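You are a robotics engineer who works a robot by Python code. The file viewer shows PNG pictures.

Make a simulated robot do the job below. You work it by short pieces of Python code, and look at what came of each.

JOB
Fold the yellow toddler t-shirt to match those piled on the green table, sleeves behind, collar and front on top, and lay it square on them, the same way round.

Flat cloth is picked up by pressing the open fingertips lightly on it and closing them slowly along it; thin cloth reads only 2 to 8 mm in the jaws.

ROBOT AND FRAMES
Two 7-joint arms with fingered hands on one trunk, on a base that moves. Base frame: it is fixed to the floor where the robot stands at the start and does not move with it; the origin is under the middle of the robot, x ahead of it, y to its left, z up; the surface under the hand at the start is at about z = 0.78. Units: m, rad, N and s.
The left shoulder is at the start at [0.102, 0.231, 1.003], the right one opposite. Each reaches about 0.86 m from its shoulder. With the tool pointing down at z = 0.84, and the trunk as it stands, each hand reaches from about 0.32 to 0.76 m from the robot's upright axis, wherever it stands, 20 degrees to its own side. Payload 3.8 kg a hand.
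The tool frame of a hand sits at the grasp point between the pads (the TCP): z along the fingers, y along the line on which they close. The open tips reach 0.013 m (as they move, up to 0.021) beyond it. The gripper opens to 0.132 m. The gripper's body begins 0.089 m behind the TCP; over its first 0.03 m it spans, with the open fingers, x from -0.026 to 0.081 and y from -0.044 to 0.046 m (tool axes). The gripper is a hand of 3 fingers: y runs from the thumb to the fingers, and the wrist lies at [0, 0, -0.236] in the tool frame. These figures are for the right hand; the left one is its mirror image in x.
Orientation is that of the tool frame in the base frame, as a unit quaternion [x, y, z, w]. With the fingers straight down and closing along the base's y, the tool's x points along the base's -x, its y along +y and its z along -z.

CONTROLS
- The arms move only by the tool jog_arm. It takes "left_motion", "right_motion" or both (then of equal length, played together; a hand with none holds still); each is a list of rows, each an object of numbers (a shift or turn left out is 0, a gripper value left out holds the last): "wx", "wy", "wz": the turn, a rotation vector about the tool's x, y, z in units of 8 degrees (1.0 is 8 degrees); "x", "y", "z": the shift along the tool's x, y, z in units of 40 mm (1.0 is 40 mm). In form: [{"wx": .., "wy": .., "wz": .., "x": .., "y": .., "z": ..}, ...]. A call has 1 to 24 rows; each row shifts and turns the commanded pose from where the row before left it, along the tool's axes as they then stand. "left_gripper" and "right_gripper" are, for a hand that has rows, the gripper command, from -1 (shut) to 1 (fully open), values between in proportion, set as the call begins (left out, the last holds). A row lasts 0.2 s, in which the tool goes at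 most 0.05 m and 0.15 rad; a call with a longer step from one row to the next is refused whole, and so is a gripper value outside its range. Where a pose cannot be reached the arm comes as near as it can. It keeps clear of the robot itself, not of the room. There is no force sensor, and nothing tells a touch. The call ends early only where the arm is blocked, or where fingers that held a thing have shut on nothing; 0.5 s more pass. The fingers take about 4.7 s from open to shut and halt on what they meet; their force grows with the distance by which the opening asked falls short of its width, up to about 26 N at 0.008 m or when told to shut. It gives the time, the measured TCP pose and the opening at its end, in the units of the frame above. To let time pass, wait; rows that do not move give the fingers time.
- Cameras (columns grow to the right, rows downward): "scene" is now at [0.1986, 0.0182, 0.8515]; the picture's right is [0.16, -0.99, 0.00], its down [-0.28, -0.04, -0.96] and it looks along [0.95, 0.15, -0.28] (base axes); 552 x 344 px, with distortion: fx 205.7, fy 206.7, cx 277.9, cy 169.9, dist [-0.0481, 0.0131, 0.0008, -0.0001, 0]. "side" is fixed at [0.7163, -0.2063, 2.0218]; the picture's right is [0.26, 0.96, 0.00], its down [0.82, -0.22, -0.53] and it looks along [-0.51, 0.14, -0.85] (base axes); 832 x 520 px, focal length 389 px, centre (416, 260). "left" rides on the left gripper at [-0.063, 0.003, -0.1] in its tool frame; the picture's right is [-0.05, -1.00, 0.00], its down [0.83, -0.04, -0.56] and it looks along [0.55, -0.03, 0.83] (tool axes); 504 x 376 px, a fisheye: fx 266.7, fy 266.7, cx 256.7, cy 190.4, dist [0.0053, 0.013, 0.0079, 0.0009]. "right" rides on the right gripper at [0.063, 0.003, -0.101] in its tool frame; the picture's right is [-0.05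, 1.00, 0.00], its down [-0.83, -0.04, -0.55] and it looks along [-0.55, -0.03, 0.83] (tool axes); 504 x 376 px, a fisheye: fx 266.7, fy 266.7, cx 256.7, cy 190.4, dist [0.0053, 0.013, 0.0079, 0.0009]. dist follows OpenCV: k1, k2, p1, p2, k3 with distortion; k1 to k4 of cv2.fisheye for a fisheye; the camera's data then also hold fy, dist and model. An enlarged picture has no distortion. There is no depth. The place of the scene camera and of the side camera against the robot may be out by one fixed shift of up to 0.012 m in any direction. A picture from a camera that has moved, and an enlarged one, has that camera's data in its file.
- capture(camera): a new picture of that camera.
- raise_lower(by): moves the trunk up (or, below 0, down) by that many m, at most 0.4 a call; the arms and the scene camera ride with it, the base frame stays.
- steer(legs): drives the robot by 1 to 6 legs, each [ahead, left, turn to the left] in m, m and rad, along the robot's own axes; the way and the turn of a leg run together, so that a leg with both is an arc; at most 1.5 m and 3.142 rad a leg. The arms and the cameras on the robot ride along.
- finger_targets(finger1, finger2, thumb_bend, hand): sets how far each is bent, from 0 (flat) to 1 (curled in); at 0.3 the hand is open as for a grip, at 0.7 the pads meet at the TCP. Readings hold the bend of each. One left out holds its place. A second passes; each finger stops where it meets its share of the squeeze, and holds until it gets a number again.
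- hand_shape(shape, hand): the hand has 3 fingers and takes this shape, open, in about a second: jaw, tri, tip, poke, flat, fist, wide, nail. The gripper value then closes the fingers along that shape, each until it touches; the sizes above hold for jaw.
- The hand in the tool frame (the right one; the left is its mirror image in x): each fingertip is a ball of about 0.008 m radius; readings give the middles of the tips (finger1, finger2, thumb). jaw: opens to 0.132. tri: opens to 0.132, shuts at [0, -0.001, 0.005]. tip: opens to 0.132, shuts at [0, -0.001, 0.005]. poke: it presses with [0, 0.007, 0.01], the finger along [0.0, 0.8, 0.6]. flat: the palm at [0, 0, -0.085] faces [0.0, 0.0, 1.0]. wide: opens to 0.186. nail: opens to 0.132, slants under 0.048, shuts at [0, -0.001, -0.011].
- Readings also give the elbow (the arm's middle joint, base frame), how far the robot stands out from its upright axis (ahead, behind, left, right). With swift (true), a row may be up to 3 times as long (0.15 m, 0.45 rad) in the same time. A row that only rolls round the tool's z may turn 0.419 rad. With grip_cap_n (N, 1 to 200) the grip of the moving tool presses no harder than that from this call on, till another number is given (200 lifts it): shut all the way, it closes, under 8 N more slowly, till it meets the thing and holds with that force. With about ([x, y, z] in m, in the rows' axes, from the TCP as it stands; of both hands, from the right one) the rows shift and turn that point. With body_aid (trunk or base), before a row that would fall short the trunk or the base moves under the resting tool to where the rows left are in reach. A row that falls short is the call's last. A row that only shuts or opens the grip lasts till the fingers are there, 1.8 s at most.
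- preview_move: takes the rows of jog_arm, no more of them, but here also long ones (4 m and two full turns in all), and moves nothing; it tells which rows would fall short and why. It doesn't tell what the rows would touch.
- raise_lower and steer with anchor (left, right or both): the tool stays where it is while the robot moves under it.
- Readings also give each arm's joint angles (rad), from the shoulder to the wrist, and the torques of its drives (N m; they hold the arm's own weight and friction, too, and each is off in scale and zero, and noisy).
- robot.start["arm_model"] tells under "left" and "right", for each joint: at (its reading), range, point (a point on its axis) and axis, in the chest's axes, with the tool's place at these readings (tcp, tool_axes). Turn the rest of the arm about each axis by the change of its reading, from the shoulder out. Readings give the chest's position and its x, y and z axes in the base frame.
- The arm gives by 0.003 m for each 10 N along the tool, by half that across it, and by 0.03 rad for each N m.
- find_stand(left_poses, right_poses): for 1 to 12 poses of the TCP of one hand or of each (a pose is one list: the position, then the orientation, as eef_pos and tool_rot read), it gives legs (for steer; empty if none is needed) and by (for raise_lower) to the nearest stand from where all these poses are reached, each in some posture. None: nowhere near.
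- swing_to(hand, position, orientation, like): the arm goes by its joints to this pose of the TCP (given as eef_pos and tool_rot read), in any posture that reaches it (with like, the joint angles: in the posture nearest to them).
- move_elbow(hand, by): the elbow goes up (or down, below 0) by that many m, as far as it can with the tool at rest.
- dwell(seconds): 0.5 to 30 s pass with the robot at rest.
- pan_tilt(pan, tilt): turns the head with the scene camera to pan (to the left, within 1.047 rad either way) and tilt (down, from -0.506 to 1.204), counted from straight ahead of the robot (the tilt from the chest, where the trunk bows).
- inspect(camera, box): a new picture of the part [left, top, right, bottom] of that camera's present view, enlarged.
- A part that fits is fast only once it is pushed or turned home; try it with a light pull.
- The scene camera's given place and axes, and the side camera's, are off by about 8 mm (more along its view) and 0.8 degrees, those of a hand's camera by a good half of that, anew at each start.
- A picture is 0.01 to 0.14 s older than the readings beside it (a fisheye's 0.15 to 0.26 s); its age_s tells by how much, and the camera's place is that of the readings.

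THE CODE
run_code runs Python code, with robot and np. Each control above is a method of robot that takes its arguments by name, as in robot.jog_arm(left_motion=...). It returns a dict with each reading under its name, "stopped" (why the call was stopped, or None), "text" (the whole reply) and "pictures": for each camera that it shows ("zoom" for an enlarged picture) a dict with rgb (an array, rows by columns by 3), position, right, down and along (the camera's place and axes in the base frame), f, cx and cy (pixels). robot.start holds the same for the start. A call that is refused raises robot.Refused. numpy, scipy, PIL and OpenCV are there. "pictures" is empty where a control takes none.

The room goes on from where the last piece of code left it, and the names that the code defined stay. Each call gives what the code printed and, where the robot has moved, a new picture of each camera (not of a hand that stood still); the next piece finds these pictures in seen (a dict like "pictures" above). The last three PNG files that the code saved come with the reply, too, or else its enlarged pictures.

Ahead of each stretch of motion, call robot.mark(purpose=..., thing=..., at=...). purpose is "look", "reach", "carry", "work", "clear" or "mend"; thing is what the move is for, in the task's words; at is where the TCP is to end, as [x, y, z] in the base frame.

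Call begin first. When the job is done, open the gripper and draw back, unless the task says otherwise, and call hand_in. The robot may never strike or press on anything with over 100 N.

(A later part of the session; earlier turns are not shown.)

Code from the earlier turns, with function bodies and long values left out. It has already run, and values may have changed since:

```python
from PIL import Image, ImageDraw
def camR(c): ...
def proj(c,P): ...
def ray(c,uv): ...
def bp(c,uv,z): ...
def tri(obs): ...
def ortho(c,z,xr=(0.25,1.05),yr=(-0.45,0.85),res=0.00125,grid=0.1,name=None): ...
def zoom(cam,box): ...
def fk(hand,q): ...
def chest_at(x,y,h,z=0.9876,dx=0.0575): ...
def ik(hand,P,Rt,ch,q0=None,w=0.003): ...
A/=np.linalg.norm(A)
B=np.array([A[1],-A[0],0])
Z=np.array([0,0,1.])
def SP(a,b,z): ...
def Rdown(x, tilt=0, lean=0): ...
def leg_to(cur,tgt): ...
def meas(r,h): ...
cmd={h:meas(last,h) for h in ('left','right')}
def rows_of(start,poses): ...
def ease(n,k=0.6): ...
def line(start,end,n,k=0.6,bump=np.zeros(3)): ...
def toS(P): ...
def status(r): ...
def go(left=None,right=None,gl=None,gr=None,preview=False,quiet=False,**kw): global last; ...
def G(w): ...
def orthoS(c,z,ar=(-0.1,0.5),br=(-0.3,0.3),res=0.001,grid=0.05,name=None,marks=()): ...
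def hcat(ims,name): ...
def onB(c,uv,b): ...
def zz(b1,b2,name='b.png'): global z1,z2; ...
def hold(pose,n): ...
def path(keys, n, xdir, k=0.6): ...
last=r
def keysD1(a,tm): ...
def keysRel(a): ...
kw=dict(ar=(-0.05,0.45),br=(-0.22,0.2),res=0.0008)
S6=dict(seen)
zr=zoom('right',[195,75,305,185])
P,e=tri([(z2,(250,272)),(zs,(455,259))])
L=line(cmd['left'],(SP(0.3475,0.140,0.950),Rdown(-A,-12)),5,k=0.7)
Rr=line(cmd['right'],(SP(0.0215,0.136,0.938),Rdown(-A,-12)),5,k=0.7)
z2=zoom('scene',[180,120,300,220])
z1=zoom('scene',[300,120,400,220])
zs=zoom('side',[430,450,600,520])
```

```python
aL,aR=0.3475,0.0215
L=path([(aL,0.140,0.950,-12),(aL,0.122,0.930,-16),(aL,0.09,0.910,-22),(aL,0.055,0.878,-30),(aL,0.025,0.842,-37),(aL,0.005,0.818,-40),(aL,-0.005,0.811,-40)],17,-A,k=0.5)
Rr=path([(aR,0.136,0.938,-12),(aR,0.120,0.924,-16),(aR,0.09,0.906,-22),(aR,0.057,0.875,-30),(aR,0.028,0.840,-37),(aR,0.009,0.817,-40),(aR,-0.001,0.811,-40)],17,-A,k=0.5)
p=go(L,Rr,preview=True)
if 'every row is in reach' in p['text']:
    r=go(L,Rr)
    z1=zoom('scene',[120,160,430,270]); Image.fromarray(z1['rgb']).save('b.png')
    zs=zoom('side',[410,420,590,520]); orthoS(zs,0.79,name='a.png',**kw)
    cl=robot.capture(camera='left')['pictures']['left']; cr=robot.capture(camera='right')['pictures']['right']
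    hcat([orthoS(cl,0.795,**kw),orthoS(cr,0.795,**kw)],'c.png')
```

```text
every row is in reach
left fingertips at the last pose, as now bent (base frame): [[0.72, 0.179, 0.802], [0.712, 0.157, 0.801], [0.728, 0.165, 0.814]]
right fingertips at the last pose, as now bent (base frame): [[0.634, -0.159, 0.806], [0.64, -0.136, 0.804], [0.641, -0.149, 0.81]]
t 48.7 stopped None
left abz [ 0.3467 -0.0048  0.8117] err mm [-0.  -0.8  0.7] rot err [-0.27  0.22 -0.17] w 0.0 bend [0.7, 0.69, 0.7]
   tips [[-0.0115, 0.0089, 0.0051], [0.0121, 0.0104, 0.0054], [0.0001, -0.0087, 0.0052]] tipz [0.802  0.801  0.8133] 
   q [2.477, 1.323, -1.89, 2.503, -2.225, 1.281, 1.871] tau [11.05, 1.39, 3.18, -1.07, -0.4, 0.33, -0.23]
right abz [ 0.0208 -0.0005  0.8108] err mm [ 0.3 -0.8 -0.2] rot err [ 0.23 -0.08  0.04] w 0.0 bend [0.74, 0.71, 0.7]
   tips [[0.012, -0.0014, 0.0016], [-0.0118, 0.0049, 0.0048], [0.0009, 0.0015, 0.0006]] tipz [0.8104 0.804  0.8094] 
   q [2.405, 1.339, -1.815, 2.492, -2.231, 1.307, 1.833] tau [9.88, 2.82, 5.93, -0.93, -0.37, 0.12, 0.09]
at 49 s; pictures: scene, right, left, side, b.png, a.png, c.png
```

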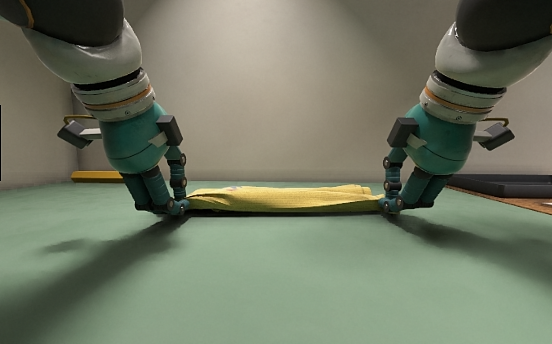

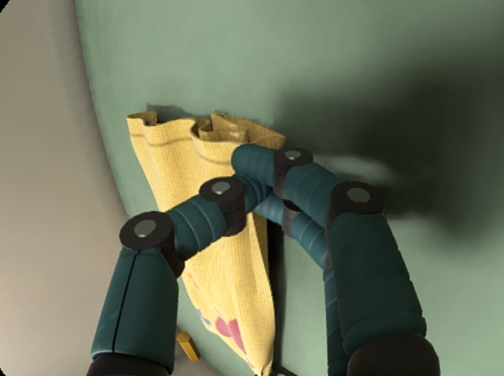

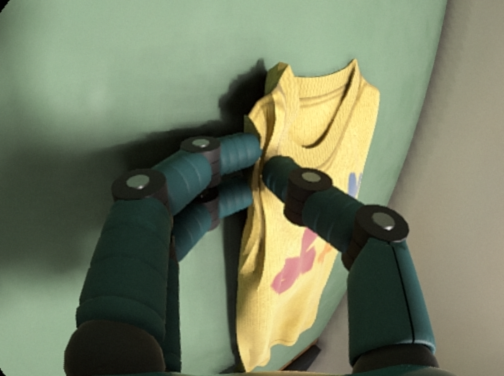

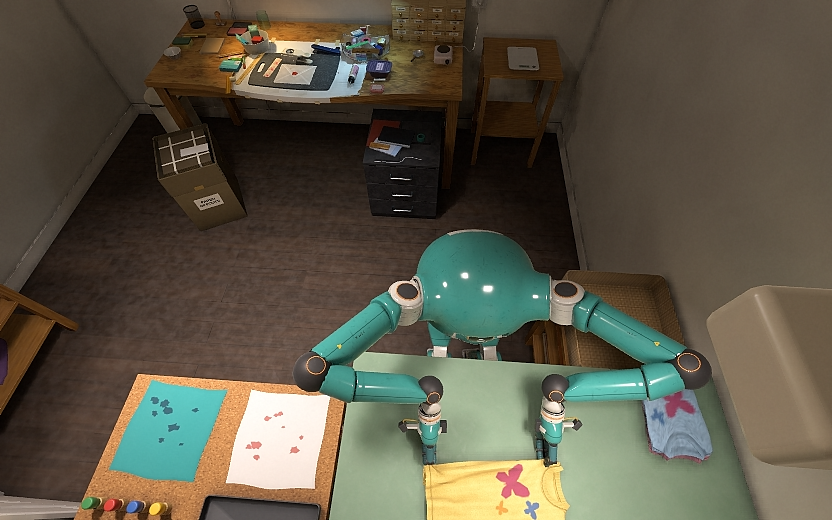

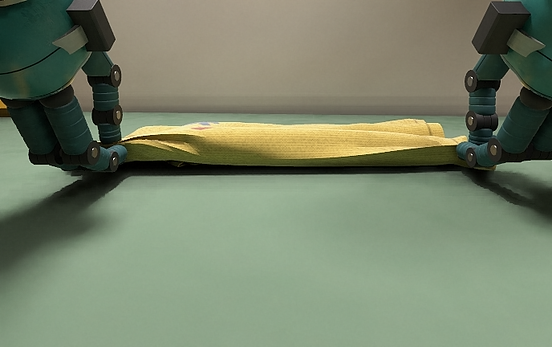

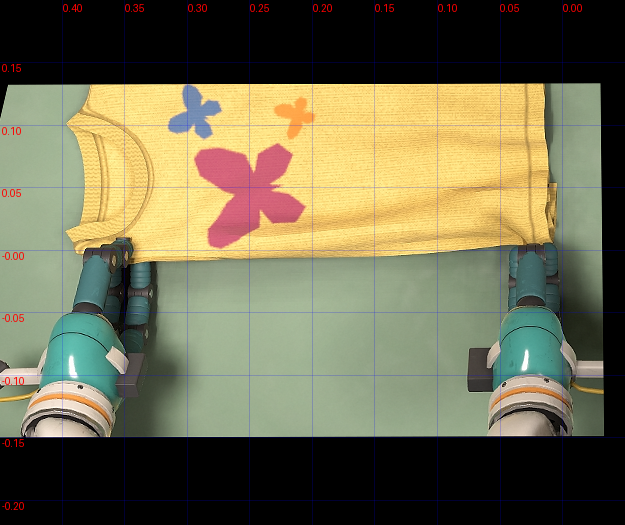

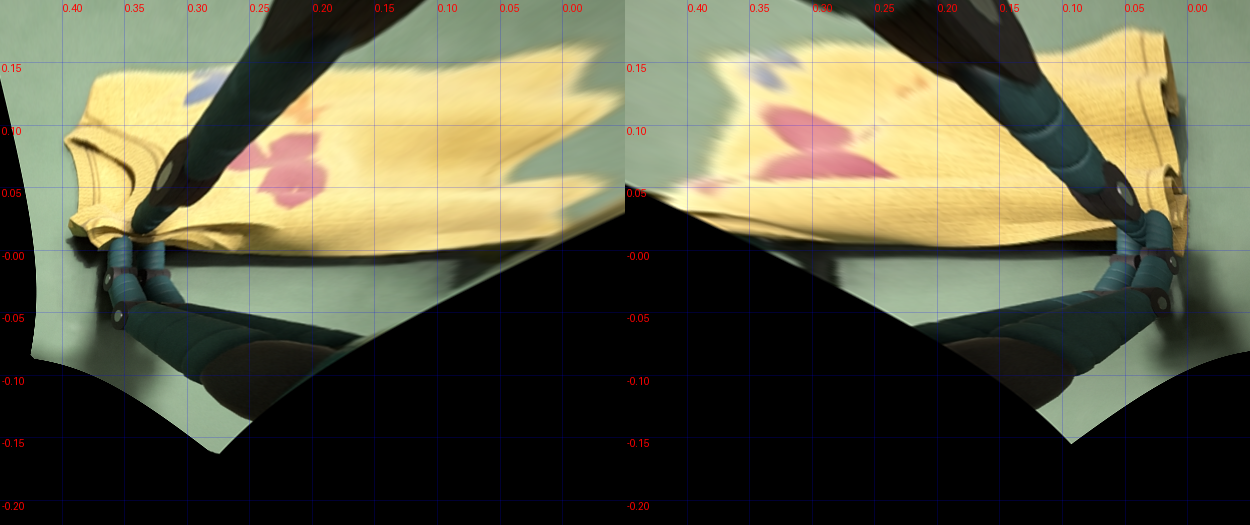

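```python
L=line(cmd['left'],(SP(aL,-0.018,0.809),Rdown(-A,-31)),5,k=0.7); Rr=line(cmd['right'],(SP(aR-0.002,-0.027,0.808),Rdown(-A,-28)),5,k=0.7)
p=go(L,Rr,preview=True)
def look(zh=0.795):
    global z1,zs,cl,cr
    z1=zoom('scene',[120,160,430,270]); Image.fromarray(z1['rgb']).save('b.png')
    zs=zoom('side',[410,420,590,520]); orthoS(zs,0.79,name='a.png',**kw)
    cl=robot.capture(camera='left')['pictures']['left']; cr=robot.capture(camera='right')['pictures']['right']
    hcat([orthoS(cl,zh,**kw),orthoS(cr,zh,**kw)],'c.png')
if 'every row is in reach' in p['text']:
    r=go(L,Rr); look()
```

```text
every row is in reach
left fingertips at the last pose, as now bent (base frame): [[0.706, 0.183, 0.801], [0.699, 0.16, 0.8], [0.717, 0.168, 0.809]]
right fingertips at the last pose, as now bent (base frame): [[0.61, -0.155, 0.807], [0.613, -0.131, 0.801], [0.611, -0.143, 0.807]]
t 50.1 stopped None
left abz [ 0.3465 -0.0177  0.8099] err mm [ 0.  -1.1  0.9] rot err [-0.49 -0.08 -0.48] w 0.0 bend [0.7, 0.69, 0.7]
   tips [[-0.0115, 0.0089, 0.0051], [0.0121, 0.0104, 0.0054], [0.0001, -0.0087, 0.0052]] tipz [0.8008 0.8    0.81  ] 
   q [2.512, 1.342, -1.864, 2.447, -1.995, 1.223, 1.733] tau [10.72, 0.86, 3.08, -1.4, -0.45, 0.3, -0.17]
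right abz [ 0.0191 -0.0269  0.808 ] err mm [ 0.  -0.4  0. ] rot err [ 0.07 -0.    0.03] w 0.0 bend [0.74, 0.71, 0.7]
   tips [[0.012, -0.0009, 0.0034], [-0.0118, 0.0049, 0.0048], [0.0009, 0.0015, 0.0006]] tipz [0.8054 0.8015 0.8068] 
   q [2.471, 1.361, -1.803, 2.438, -1.916, 1.25, 1.679] tau [9.65, 1.88, 5.92, -1.18, -0.3, 0.18, 0.18]
at 51 s; pictures: scene, right, left, side, b.png, a.png, c.png
```

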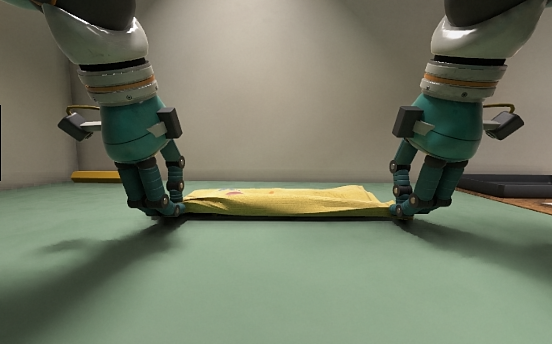

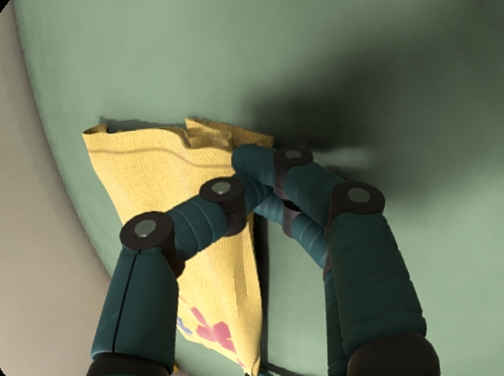

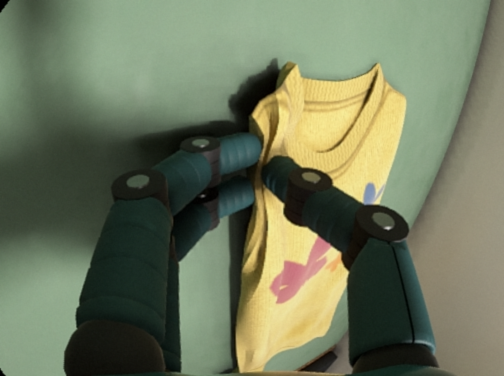

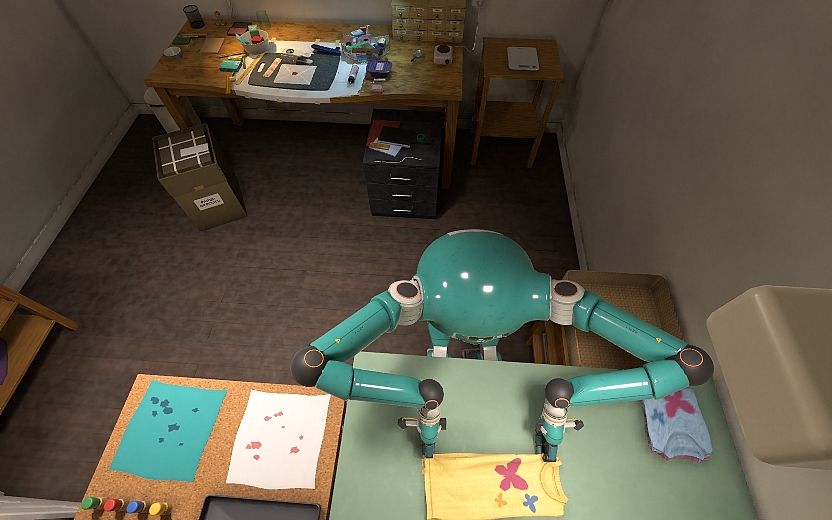

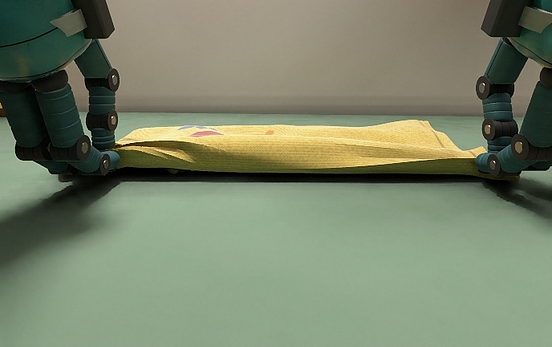

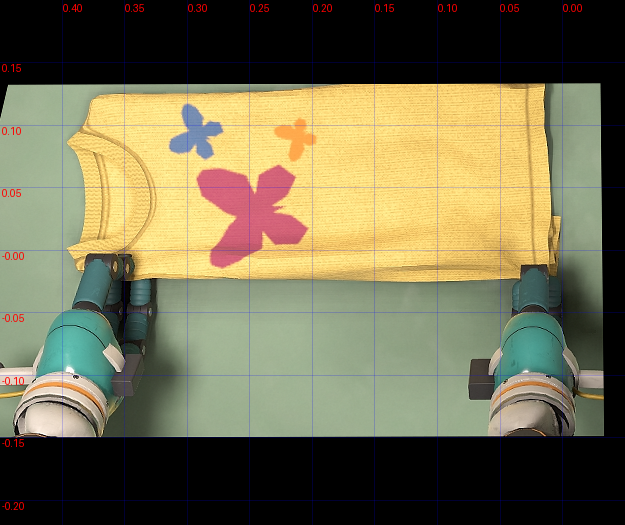

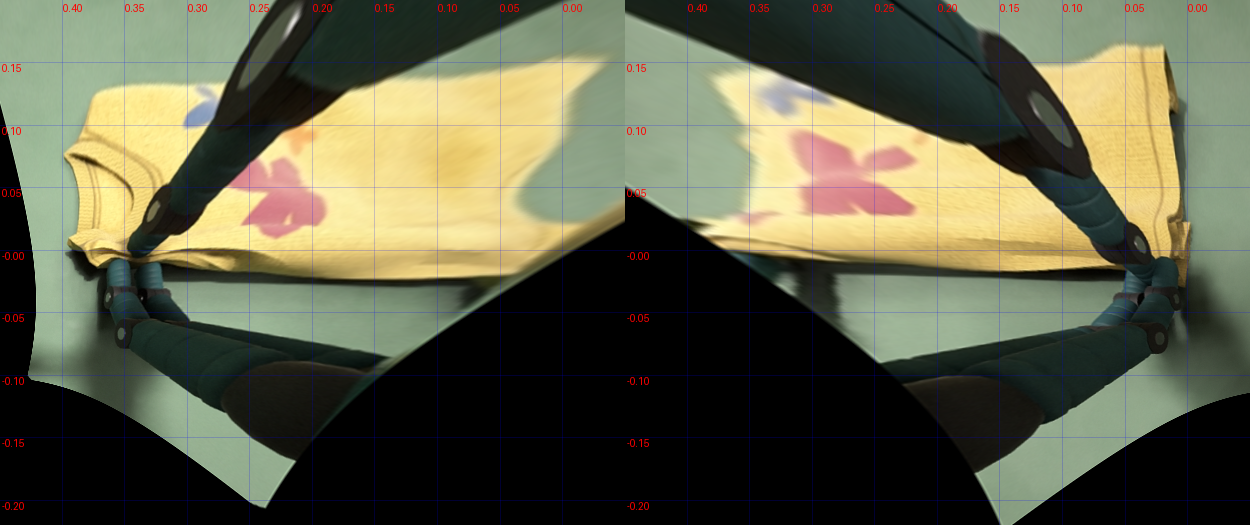

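```python
robot.mark(purpose='clear',thing='yellow t-shirt, near fold',at=SP(aL,-0.06,0.835).tolist())
L=path([(aL,-0.018,0.809,-31),(aL,-0.032,0.811,-25),(aL,-0.047,0.817,-18),(aL,-0.06,0.835,-10)],11,-A,k=0.2)
Rr=path([(aR-.002,-0.027,0.808,-28),(aR-.002,-0.040,0.811,-23),(aR-.002,-0.054,0.817,-16),(aR-.002,-0.066,0.835,-9)],11,-A,k=0.2)
p=go(L,Rr,preview=True)
if 'every row is in reach' in p['text']:
    r=go(L,Rr,G(0.052),G(0.052)); look()
```

```text
every row is in reach
left fingertips at the last pose, as now bent (base frame): [[0.663, 0.196, 0.829], [0.655, 0.173, 0.829], [0.675, 0.18, 0.832]]
right fingertips at the last pose, as now bent (base frame): [[0.572, -0.144, 0.832], [0.573, -0.12, 0.829], [0.573, -0.132, 0.834]]
t 53.4 stopped None
left abz [ 0.347  -0.0599  0.8356] err mm [ 0.  -0.5  0.6] rot err [-0.12 -0.14 -0.24] w 0.0529 bend [0.54, 0.54, 0.54]
   tips [[-0.012, 0.0341, 0.005], [0.0116, 0.0351, 0.0054], [0.0001, -0.0351, 0.0047]] tipz [0.8246 0.8241 0.8372] 
   q [2.602, 1.353, -1.803, 2.279, -1.407, 1.278, 1.4] tau [10.76, -0.49, 3.46, -2.25, -0.02, 0.11, -0.2]
right abz [ 0.0195 -0.066   0.8354] err mm [ 0.  -0.1  0.4] rot err [0.32 0.03 0.04] w 0.0522 bend [0.54, 0.54, 0.54]
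   tips [[0.0121, 0.0342, 0.0052], [-0.0123, 0.0341, 0.0049], [0.0004, -0.0341, 0.0036]] tipz [0.8249 0.8254 0.8371] 
   q [2.532, 1.375, -1.717, 2.288, -1.398, 1.321, 1.395] tau [10.0, 1.55, 6.27, -1.74, -0.02, 0.04, 0.1]
at 53 s; pictures: scene, right, left, side, b.png, a.png, c.png
```

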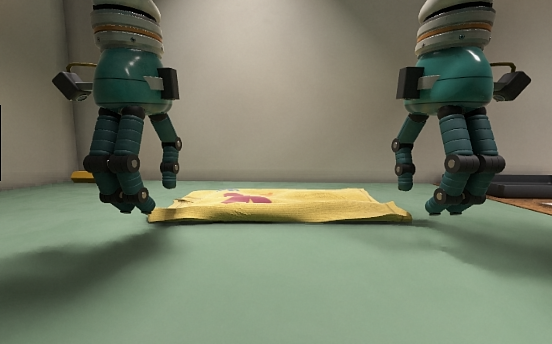

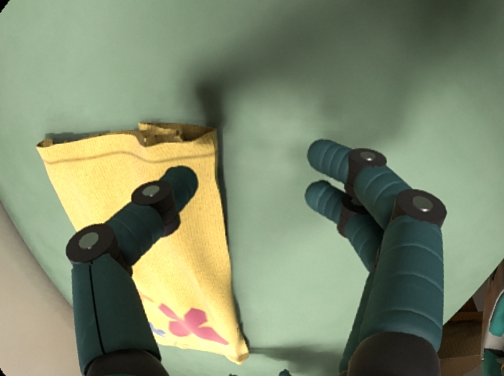

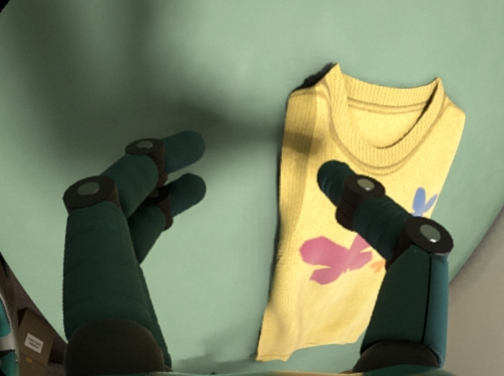

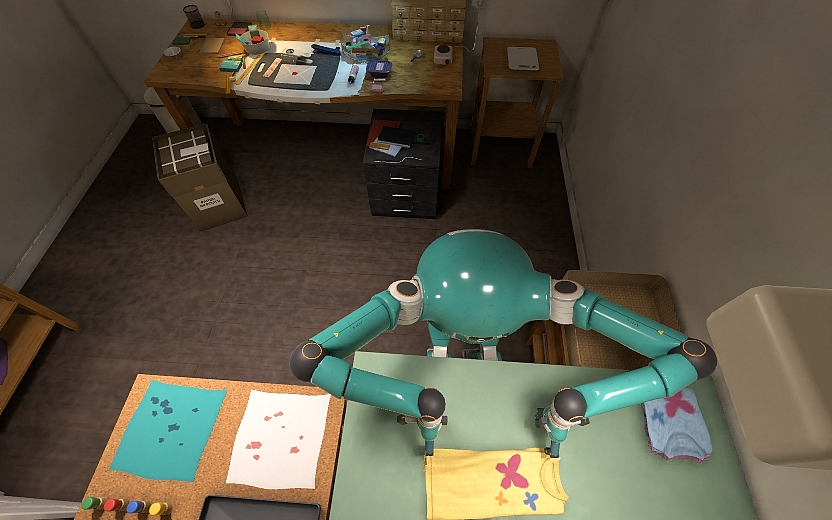

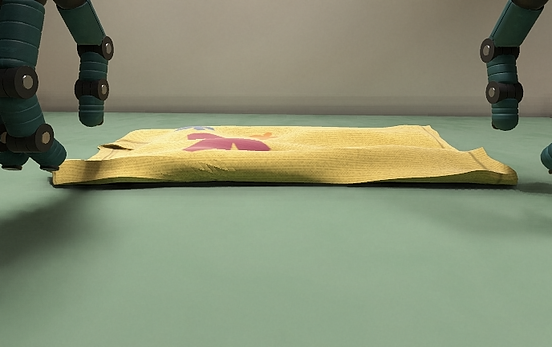

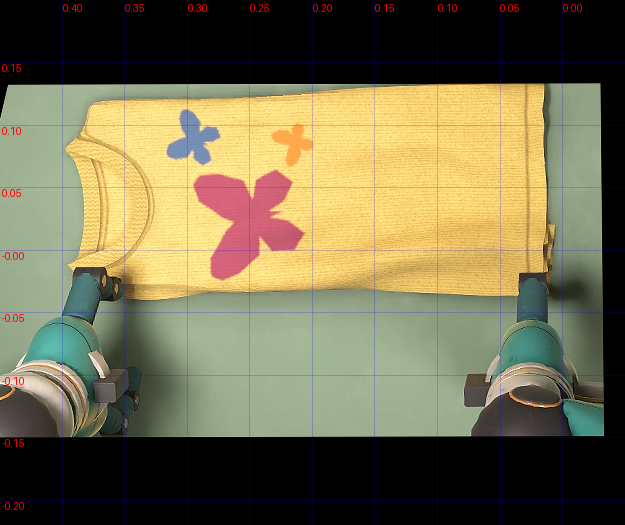

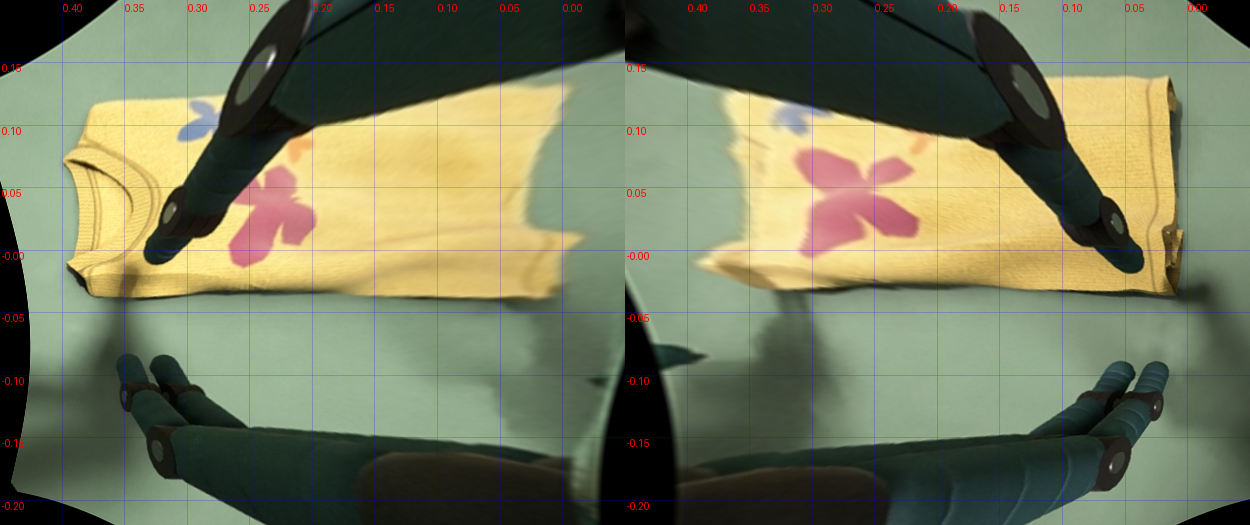

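```python
S7=dict(seen)
def PF_frame(F,ang):
    p=np.array([np.cos(ang),np.sin(ang),0]); l=np.array([-p[1],p[0],0]); return np.array([F[0],F[1],0.]),p,l
F,PP,PL=PF_frame((0.637,0.603),np.radians(-17.4))
def pair(c,ang,tilt,sep=0.116,lean=4):
    # c centre, ang = heading of the collar direction; tilt>0: fingers point toward the collar
    p=np.array([np.cos(ang),np.sin(ang),0]); l=np.array([-p[1],p[0],0]); c=np.array(c,float)
    return (c+l*sep/2,Rdown(-l,-tilt,lean)),(c-l*sep/2,Rdown(-l,-tilt,-lean))
angA=np.arctan2(A[1],A[0]); angP=np.radians(-17.4)
pl,pr=pair(SP(0.202,0.047,0.828),angA,0)
print(toS(pl[0]),toS(pr[0]),pl[1].round(2))
L=line(cmd['left'],pl,14,bump=0.015*Z); Rr=line(cmd['right'],pr,14,bump=0.02*Z+0.03*B-0.02*A)
go(L,Rr,preview=True)
ch0=chest_at(0.1946,0.1446,-0.271)
for st in [(0.21,0.20,0.49),(0.205,0.19,0.52),(0.21,0.20,0.42)]:
    ch1=chest_at(*st); print(st)
    q={h:np.array(last[h+'_joint angles'])+np.array([0,0,0,0,0,0,1.5 if h=='left' else -1.5]) for h in ('left','right')}
    seq=[(ch0,SP(0.202,0.047,0.80),angA,0),(ch0,SP(0.202,0.047,0.98),angA,0),(ch0,SP(0.19,0.05,1.0),angA-0.8,15),(ch0,SP(0.19,0.05,1.0),angA-1.57,30),
         (ch1,F+0.235*PP+0.995*Z,angP,45),(ch1,F+0.13*PP+0.91*Z,angP,48),(ch1,F+0.04*PP+0.845*Z,angP,50),(ch1,F-0.03*PP+0.86*Z,angP,40)]
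    for ch,c,an,t in seq:
        for h,po in zip(('left','right'),pair(c,an,t)):
            q[h],e,el=ik(h,po[0],po[1],ch,q[h]); print('  ',h,c.round(2),t,q[h].round(2),round(e,4),el.round(2))
```

```text
[ 0.202 -0.011  0.828] [0.202 0.105 0.828] [[ 0.96 -0.27  0.07]
 [-0.27 -0.96 -0.02]
 [ 0.07  0.   -1.  ]]
every row is in reach
left fingertips at the last pose, as now bent (base frame): [[0.655, -0.001, 0.823], [0.677, -0.008, 0.825], [0.685, 0.062, 0.825]]
right fingertips at the last pose, as now bent (base frame): [[0.789, -0.038, 0.822], [0.766, -0.032, 0.824], [0.796, 0.032, 0.824]]
(0.21, 0.2, 0.49)
   left [0.73 0.01 0.8 ] 0 [ 2.54  0.82 -1.81  1.8  -1.26  1.21  2.97] 0.0001 [0.65 0.32 1.13]
   right [0.73 0.01 0.8 ] 0 [ 2.33  0.5  -1.61  0.94 -1.2   1.53 -0.66] 0.0003 [ 0.55 -0.16  1.05]
   left [0.73 0.01 0.98] 0 [ 2.77  0.85 -1.65  1.56 -1.01  1.56  2.81] 0.0 [0.62 0.33 1.19]
   right [0.73 0.01 0.98] 0 [ 2.59  0.35 -1.55  0.44 -1.14  1.9  -0.89] 0.0003 [ 0.53 -0.09  1.12]
   left [0.73 0.   1.  ] 15 [ 2.78  0.87 -1.61  1.6  -1.19  1.67  2.03] 0.0 [0.61 0.33 1.2 ]
   right [0.73 0.   1.  ] 15 [ 2.63  0.91 -1.56  1.28 -1.07  1.49  0.17] 0.0002 [ 0.47 -0.26  1.16]
   left [0.73 0.   1.  ] 30 [ 2.72  1.08 -1.56  1.86 -1.47  1.41  1.34] 0.0 [0.62 0.4  1.18]
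   right [0.73 0.   1.  ] 30 [ 2.77  1.05 -1.63  1.84 -1.44  1.36  1.34] 0.0001 [ 0.43 -0.28  1.19]
   left [0.86 0.53 1.  ] 45 [ 2.32  0.78 -1.24  0.83 -1.26  1.1  -0.26] 0.0003 [0.44 0.65 1.08]
   right [0.86 0.53 1.  ] 45 [ 2.71  0.51 -1.86  1.07 -1.65  1.6   1.77] 0.0001 [0.63 0.22 1.16]
   left [0.76 0.56 0.91] 48 [ 2.08  1.22 -1.26  1.53 -1.33  0.82 -0.07] 0.0001 [0.32 0.75 1.04]
   right [0.76 0.56 0.91] 48 [ 2.68  0.35 -1.87  1.29 -1.65  1.64  2.14] 0.0 [0.61 0.26 1.14]
   left [0.68 0.59 0.84] 50 [ 1.89  1.5  -1.29  1.84 -1.33  0.59 -0.11] 0.0 [0.23 0.78 1.03]
   right [0.68 0.59 0.84] 50 [ 2.63  0.12 -1.87  1.27 -1.64  1.69  2.35] 0.0 [0.56 0.31 1.11]
   left [0.61 0.61 0.86] 40 [ 1.94  1.64 -1.27  1.92 -1.24  0.83 -0.14] 0.0 [0.19 0.77 1.05]
   right [0.61 0.61 0.86] 40 [ 2.67  0.08 -1.73  1.2  -1.52  1.71  2.35] 0.0 [0.55 0.32 1.11]
(0.205, 0.19, 0.52)
   left [0.73 0.01 0.8 ] 0 [ 2.54  0.82 -1.81  1.8  -1.26  1.21  2.97] 0.0001 [0.65 0.32 1.13]
   right [0.73 0.01 0.8 ] 0 [ 2.33  0.5  -1.61  0.94 -1.2   1.53 -0.66] 0.0003 [ 0.55 -0.16  1.05]
   left [0.73 0.01 0.98] 0 [ 2.77  0.85 -1.65  1.56 -1.01  1.56  2.81] 0.0 [0.62 0.33 1.19]
   right [0.73 0.01 0.98] 0 [ 2.59  0.35 -1.55  0.44 -1.14  1.9  -0.89] 0.0003 [ 0.53 -0.09  1.12]
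   left [0.73 0.   1.  ] 15 [ 2.78  0.87 -1.61  1.6  -1.19  1.67  2.03] 0.0 [0.61 0.33 1.2 ]
   right [0.73 0.   1.  ] 15 [ 2.63  0.91 -1.56  1.28 -1.07  1.49  0.17] 0.0002 [ 0.47 -0.26  1.16]
   left [0.73 0.   1.  ] 30 [ 2.72  1.08 -1.56  1.86 -1.47  1.41  1.34] 0.0 [0.62 0.4  1.18]
   right [0.73 0.   1.  ] 30 [ 2.77  1.05 -1.63  1.84 -1.44  1.36  1.34] 0.0001 [ 0.43 -0.28  1.19]
   left [0.86 0.53 1.  ] 45 [ 2.33  0.68 -1.23  0.66 -1.24  1.13 -0.37] 0.0004 [0.44 0.62 1.08]
   right [0.86 0.53 1.  ] 45 [ 2.7   0.52 -1.87  1.05 -1.65  1.6   1.76] 0.0001 [0.63 0.22 1.16]
   left [0.76 0.56 0.91] 48 [ 2.08  1.15 -1.25  1.44 -1.31  0.85 -0.13] 0.0001 [0.32 0.73 1.03]
   right [0.76 0.56 0.91] 48 [ 2.67  0.36 -1.88  1.26 -1.66  1.65  2.13] 0.0 [0.6  0.26 1.14]
   left [0.68 0.59 0.84] 50 [ 1.88  1.43 -1.26  1.77 -1.31  0.63 -0.17] 0.0 [0.23 0.76 1.02]
   right [0.68 0.59 0.84] 50 [ 2.62  0.14 -1.88  1.24 -1.65  1.7   2.33] 0.0 [0.56 0.31 1.1 ]
   left [0.61 0.61 0.86] 40 [ 1.94  1.58 -1.25  1.85 -1.24  0.86 -0.17] 0.0 [0.19 0.76 1.04]
   right [0.61 0.61 0.86] 40 [ 2.65  0.09 -1.74  1.18 -1.53  1.72  2.33] 0.0 [0.54 0.31 1.11]
(0.21, 0.2, 0.42)
   left [0.73 0.01 0.8 ] 0 [ 2.54  0.82 -1.81  1.8  -1.26  1.21  2.97] 0.0001 [0.65 0.32 1.13]
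   right [0.73 0.01 0.8 ] 0 [ 2.33  0.5  -1.61  0.94 -1.2   1.53 -0.66] 0.0003 [ 0.55 -0.16  1.05]
   left [0.73 0.01 0.98] 0 [ 2.77  0.85 -1.65  1.56 -1.01  1.56  2.81] 0.0 [0.62 0.33 1.19]
   right [0.73 0.01 0.98] 0 [ 2.59  0.35 -1.55  0.44 -1.14  1.9  -0.89] 0.0003 [ 0.53 -0.09  1.12]
   left [0.73 0.   1.  ] 15 [ 2.78  0.87 -1.61  1.6  -1.19  1.67  2.03] 0.0 [0.61 0.33 1.2 ]
   right [0.73 0.   1.  ] 15 [ 2.63  0.91 -1.56  1.28 -1.07  1.49  0.17] 0.0002 [ 0.47 -0.26  1.16]
   left [0.73 0.   1.  ] 30 [ 2.72  1.08 -1.56  1.86 -1.47  1.41  1.34] 0.0 [0.62 0.4  1.18]
   right [0.73 0.   1.  ] 30 [ 2.77  1.05 -1.63  1.84 -1.44  1.36  1.34] 0.0001 [ 0.43 -0.28  1.19]
   left [0.86 0.53 1.  ] 45 [ 2.3   0.93 -1.26  0.98 -1.27  1.08 -0.19] 0.0002 [0.44 0.67 1.08]
   right [0.86 0.53 1.  ] 45 [ 2.7   0.39 -1.85  0.94 -1.64  1.58  1.7 ] 0.0001 [0.61 0.22 1.15]
   left [0.76 0.56 0.91] 48 [ 2.07  1.35 -1.29  1.61 -1.33  0.79 -0.04] 0.0001 [0.33 0.75 1.05]
   right [0.76 0.56 0.91] 48 [ 2.69  0.25 -1.86  1.18 -1.65  1.62  2.08] 0.0 [0.59 0.25 1.14]
   left [0.68 0.59 0.84] 50 [ 1.89  1.62 -1.34  1.9  -1.3   0.54 -0.12] 0.0 [0.24 0.78 1.04]
   right [0.68 0.59 0.84] 50 [ 2.65  0.03 -1.86  1.17 -1.64  1.67  2.28] 0.0 [0.55 0.3  1.1 ]
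   left [0.61 0.61 0.86] 40 [ 1.94  1.77 -1.31  1.98 -1.21  0.8  -0.15] 0.0 [0.19 0.77 1.06]
   right [0.61 0.61 0.86] 40 [ 2.68 -0.02 -1.72  1.1  -1.53  1.7   2.28] 0.0 [0.53 0.31 1.11]
at 53 s; pictures: scene, side
```

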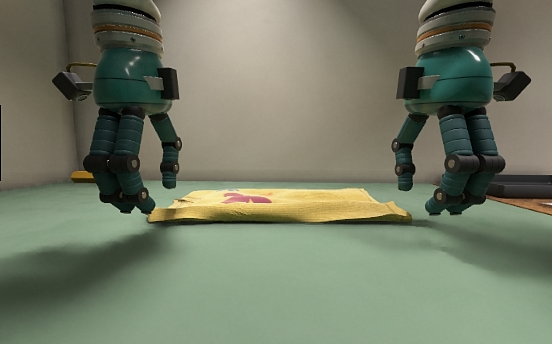

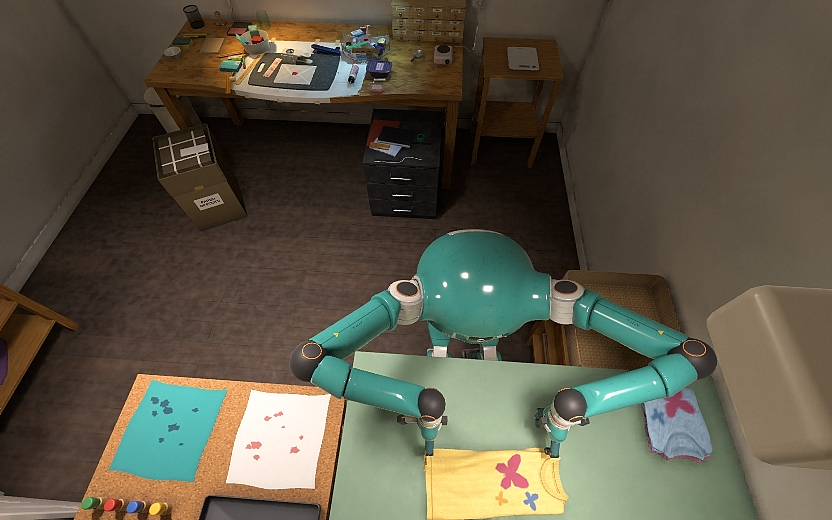

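```python
pl2,pr2=pair(SP(0.202,0.047,0.799),angA,0); pl3,pr3=pair(SP(0.202,0.04,0.96),angA,0)
p=go(L+[pl2]+line(pl2,pl3,5),Rr+[pr2]+line(pr2,pr3,5),preview=True)
if 'every row is in reach' in p['text']:
    robot.mark(purpose='reach',thing='yellow t-shirt, middle of the strip',at=pl2[0].tolist())
    r=go(L,Rr,G(0.066),G(0.066))
    cl=robot.capture(camera='left')['pictures']['left']; cr=robot.capture(camera='right')['pictures']['right']
    mk=[tuple(toS(po[0]+po[1]@np.array(t))[:2]) for h,po in (('left',pl2),('right',pr2)) for t in r[h+'_fingertips']]
    hcat([orthoS(cl,0.795,marks=mk,**kw),orthoS(cr,0.795,marks=mk,**kw)],'c.png')
    z1=zoom('scene',[140,140,420,250]); Image.fromarray(z1['rgb']).save('b.png')
```

```text
every row is in reach
left fingertips at the last pose, as now bent (base frame): [[0.648, 0.001, 0.955], [0.671, -0.006, 0.957], [0.678, 0.064, 0.957]]
right fingertips at the last pose, as now bent (base frame): [[0.783, -0.036, 0.954], [0.759, -0.03, 0.956], [0.79, 0.033, 0.956]]
t 56.7 stopped None
left abz [ 0.2016 -0.0112  0.8289] err mm [-0.3 -0.3  0.9] rot err [-0.27 -0.13 -0.34] w 0.0655 bend [0.5, 0.5, 0.5]
   tips [[-0.0122, 0.0411, 0.0047], [0.0118, 0.042, 0.005], [0.0008, -0.0416, 0.0042]] tipz [0.8235 0.8249 0.8246] 
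   q [2.634, 0.824, -1.852, 1.794, -1.171, 1.199, 2.93] tau [13.99, 3.42, 3.69, -2.61, -0.05, -0.08, -0.19]
right abz [0.2016 0.1056 0.8285] err mm [ 0.5 -0.5  0.5] rot err [ 0.13 -0.08 -0.22] w 0.0651 bend [0.5, 0.5, 0.5]
   tips [[0.0118, 0.0396, 0.0048], [-0.0124, 0.0415, 0.0049], [-0.0003, -0.0417, 0.0049]] tipz [0.8228 0.8244 0.8237] 
   q [2.353, 0.511, -1.552, 0.934, -1.222, 1.592, -0.654] tau [17.33, 7.4, 5.6, -1.33, 0.1, -0.11, 0.2]
at 57 s; pictures: scene, right, left, side, c.png, b.png
```

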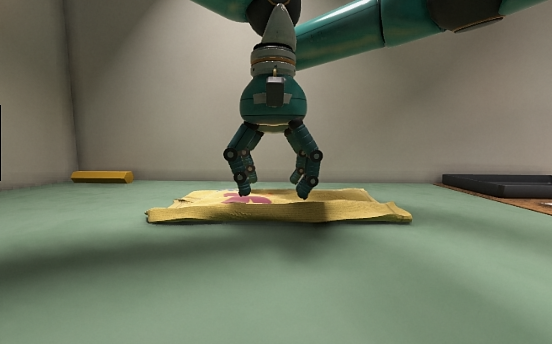

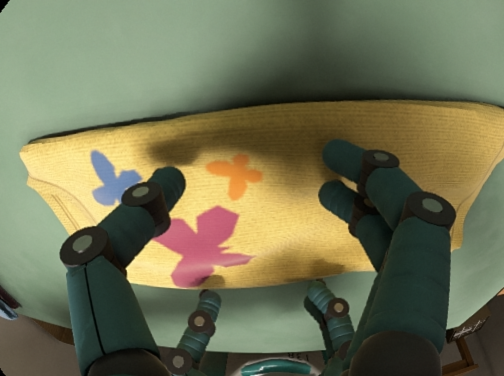

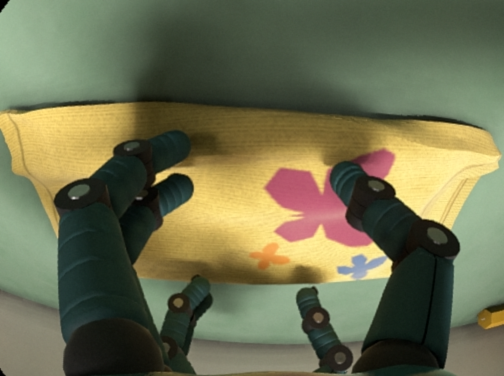

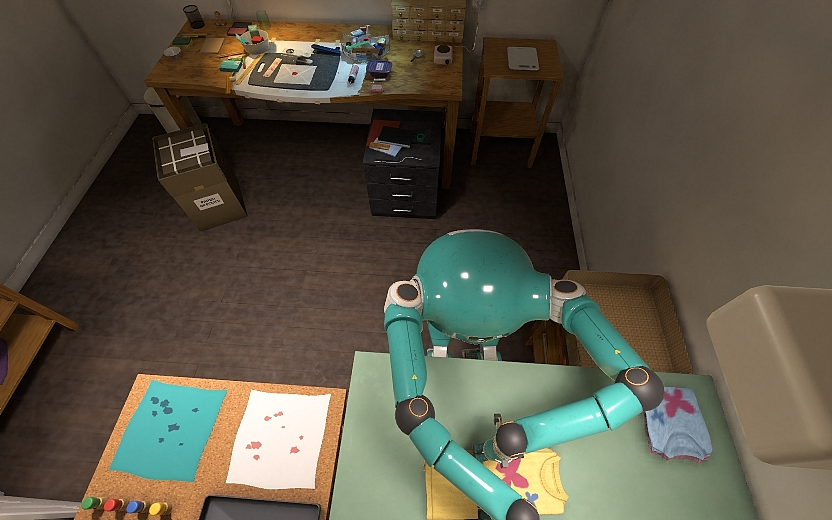

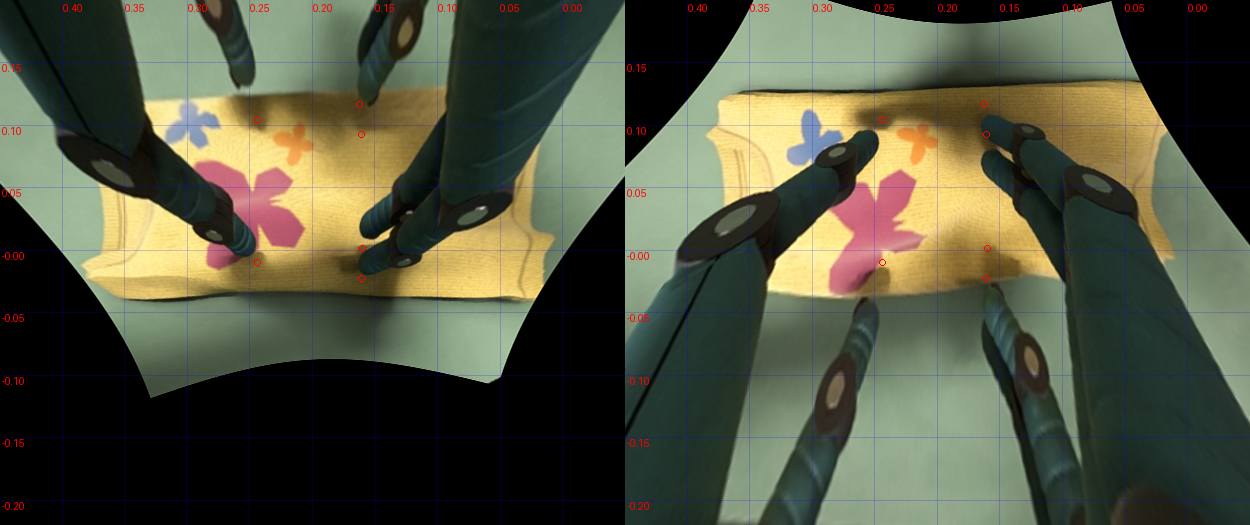

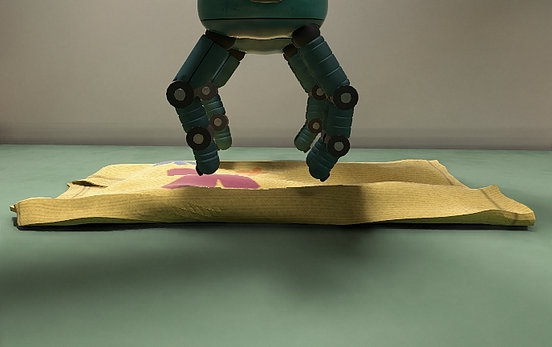

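```python
pl2,pr2=pair(SP(0.203,0.047,0.799),angA,0)
r=go(line(cmd['left'],pl2,5,k=1),line(cmd['right'],pr2,5,k=1))
z1=zoom('scene',[215,165,335,240]); Image.fromarray(z1['rgb']).save('b.png')
```

```text
t 58.1 stopped None
left abz [ 0.202  -0.011   0.8007] err mm [-0.3 -0.9  1.7] rot err [-0.28 -0.24 -0.45] w 0.0655 bend [0.5, 0.5, 0.5]
   tips [[-0.0122, 0.0411, 0.0047], [0.0118, 0.042, 0.005], [0.0008, -0.0416, 0.0042]] tipz [0.7952 0.7968 0.7964] 
   q [2.592, 0.808, -1.876, 1.81, -1.223, 1.15, 2.955] tau [13.79, 3.15, 3.24, -1.97, 0.1, 0.0, -0.13]
right abz [0.2024 0.1054 0.8006] err mm [ 0.2 -0.7  1.6] rot err [ 0.   -0.18 -0.33] w 0.0651 bend [0.5, 0.5, 0.5]
   tips [[0.0124, 0.0409, 0.0052], [-0.0124, 0.0415, 0.0049], [-0.0003, -0.0417, 0.0049]] tipz [0.7945 0.7965 0.7958] 
   q [2.313, 0.508, -1.562, 0.958, -1.244, 1.543, -0.641] tau [15.86, 5.77, 5.18, -0.99, 0.12, 0.05, 0.16]
at 58 s; pictures: scene, right, left, side, b.png
```

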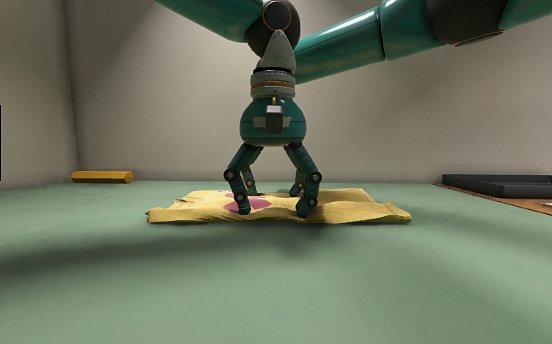

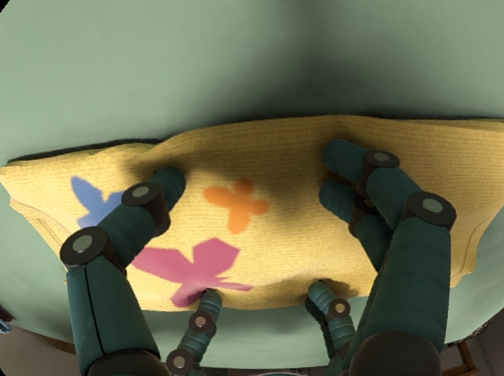

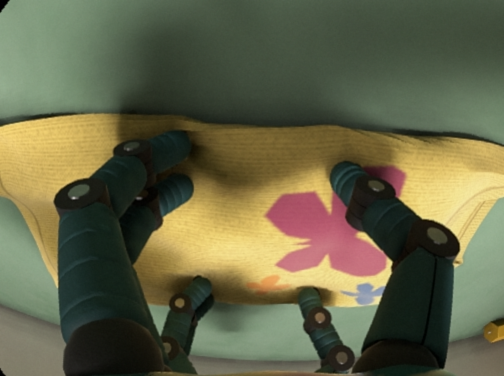

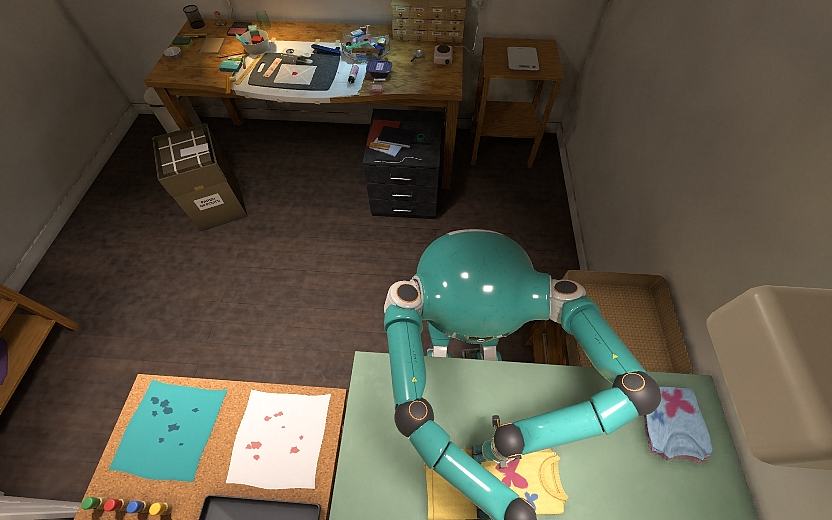

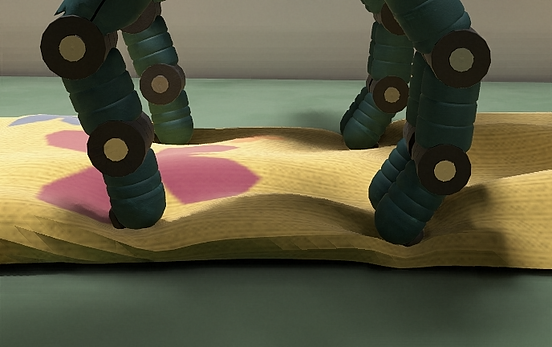

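```python
pl2,pr2=pair(SP(0.203,0.047,0.7975),angA,0)
r=go([pl2]*3,[pr2]*3,-1,-1,grip_cap_n=16)
z1=zoom('scene',[195,155,355,245]); Image.fromarray(z1['rgb']).save('b.png')
zr=zoom('right',[130,60,390,320]); zl=zoom('left',[130,60,390,320]); Image.fromarray(np.hstack([zl['rgb'],zr['rgb']])).save('c.png')
```

```text
t 59.2 stopped None
left abz [ 0.202  -0.0116  0.7996] err mm [-0.9 -0.8  2.1] rot err [-0.28 -0.24 -0.45] w 0.0444 bend [0.57, 0.56, 0.57]
   tips [[-0.012, 0.0305, 0.006], [0.0117, 0.0304, 0.0054], [-0.0007, -0.031, 0.0042]] tipz [0.7928 0.7952 0.7952] 
   q [2.59, 0.808, -1.878, 1.812, -1.225, 1.147, 2.957] tau [13.95, 3.35, 3.05, -2.15, 0.09, 0.13, -0.15]
right abz [0.2026 0.1053 0.8003] err mm [ 0.2 -0.5  2.8] rot err [ 0.   -0.18 -0.33] w 0.0458 bend [0.55, 0.56, 0.57]
   tips [[0.0118, 0.0327, 0.0055], [-0.0126, 0.0297, 0.0048], [0.0001, -0.0312, 0.0044]] tipz [0.794  0.7963 0.7959] 
   q [2.313, 0.506, -1.564, 0.958, -1.246, 1.543, -0.639] tau [14.55, 6.04, 4.81, -0.74, 0.15, -0.17, 0.15]
at 61 s; pictures: scene, right, left, side, b.png, c.png
```

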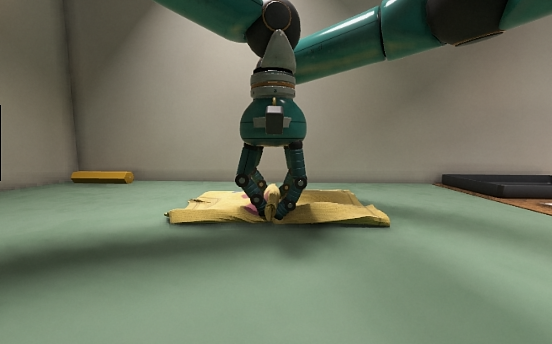

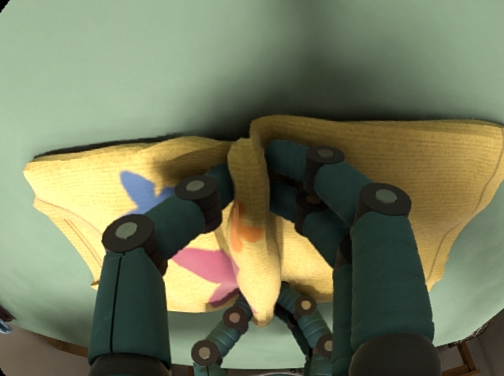

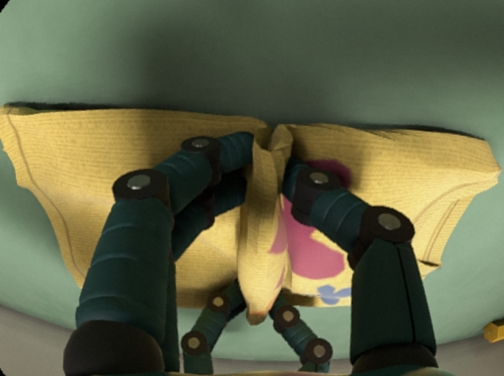

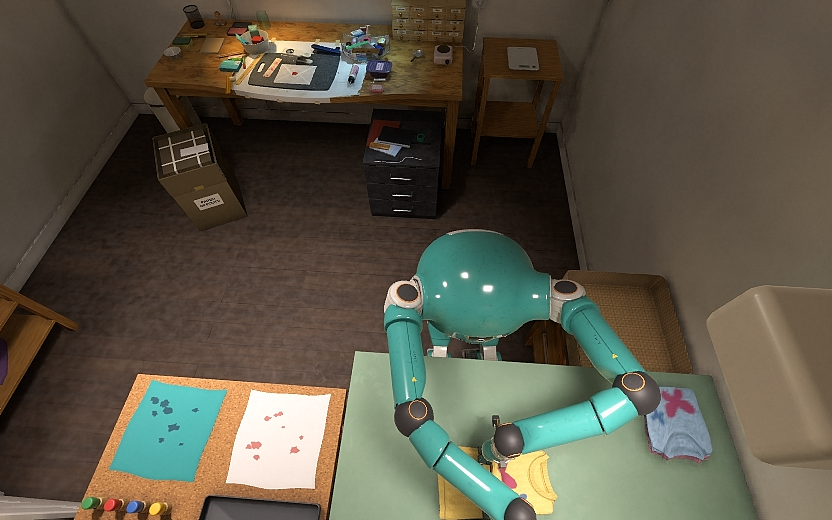

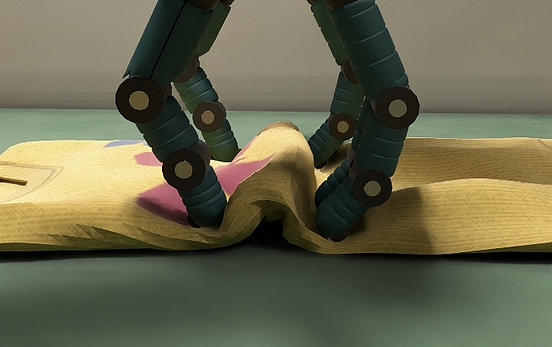

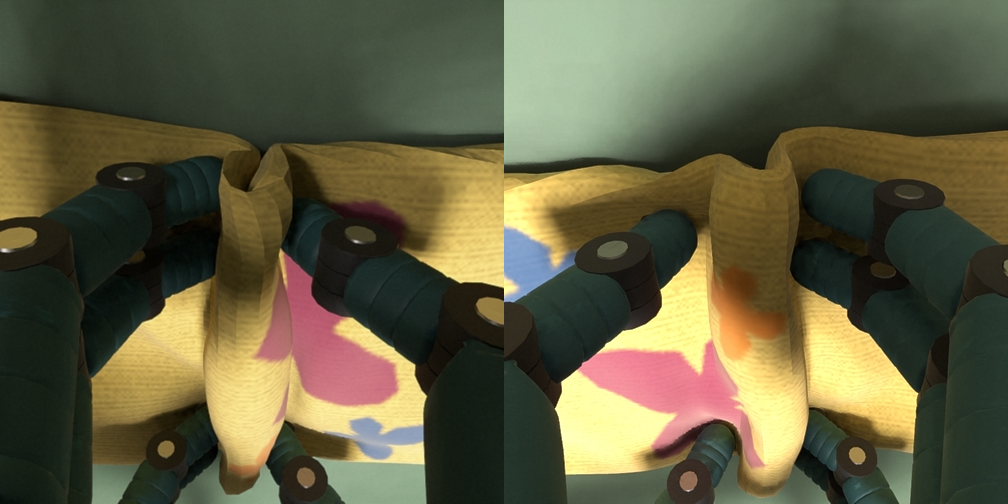

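```python
r=robot.capture(camera='scene'); print(r['text'])
z1=zoom('scene',[215,165,335,240]); Image.fromarray(z1['rgb']).save('b.png')
```

```text
taken
at 65 s; pictures: b.png
```

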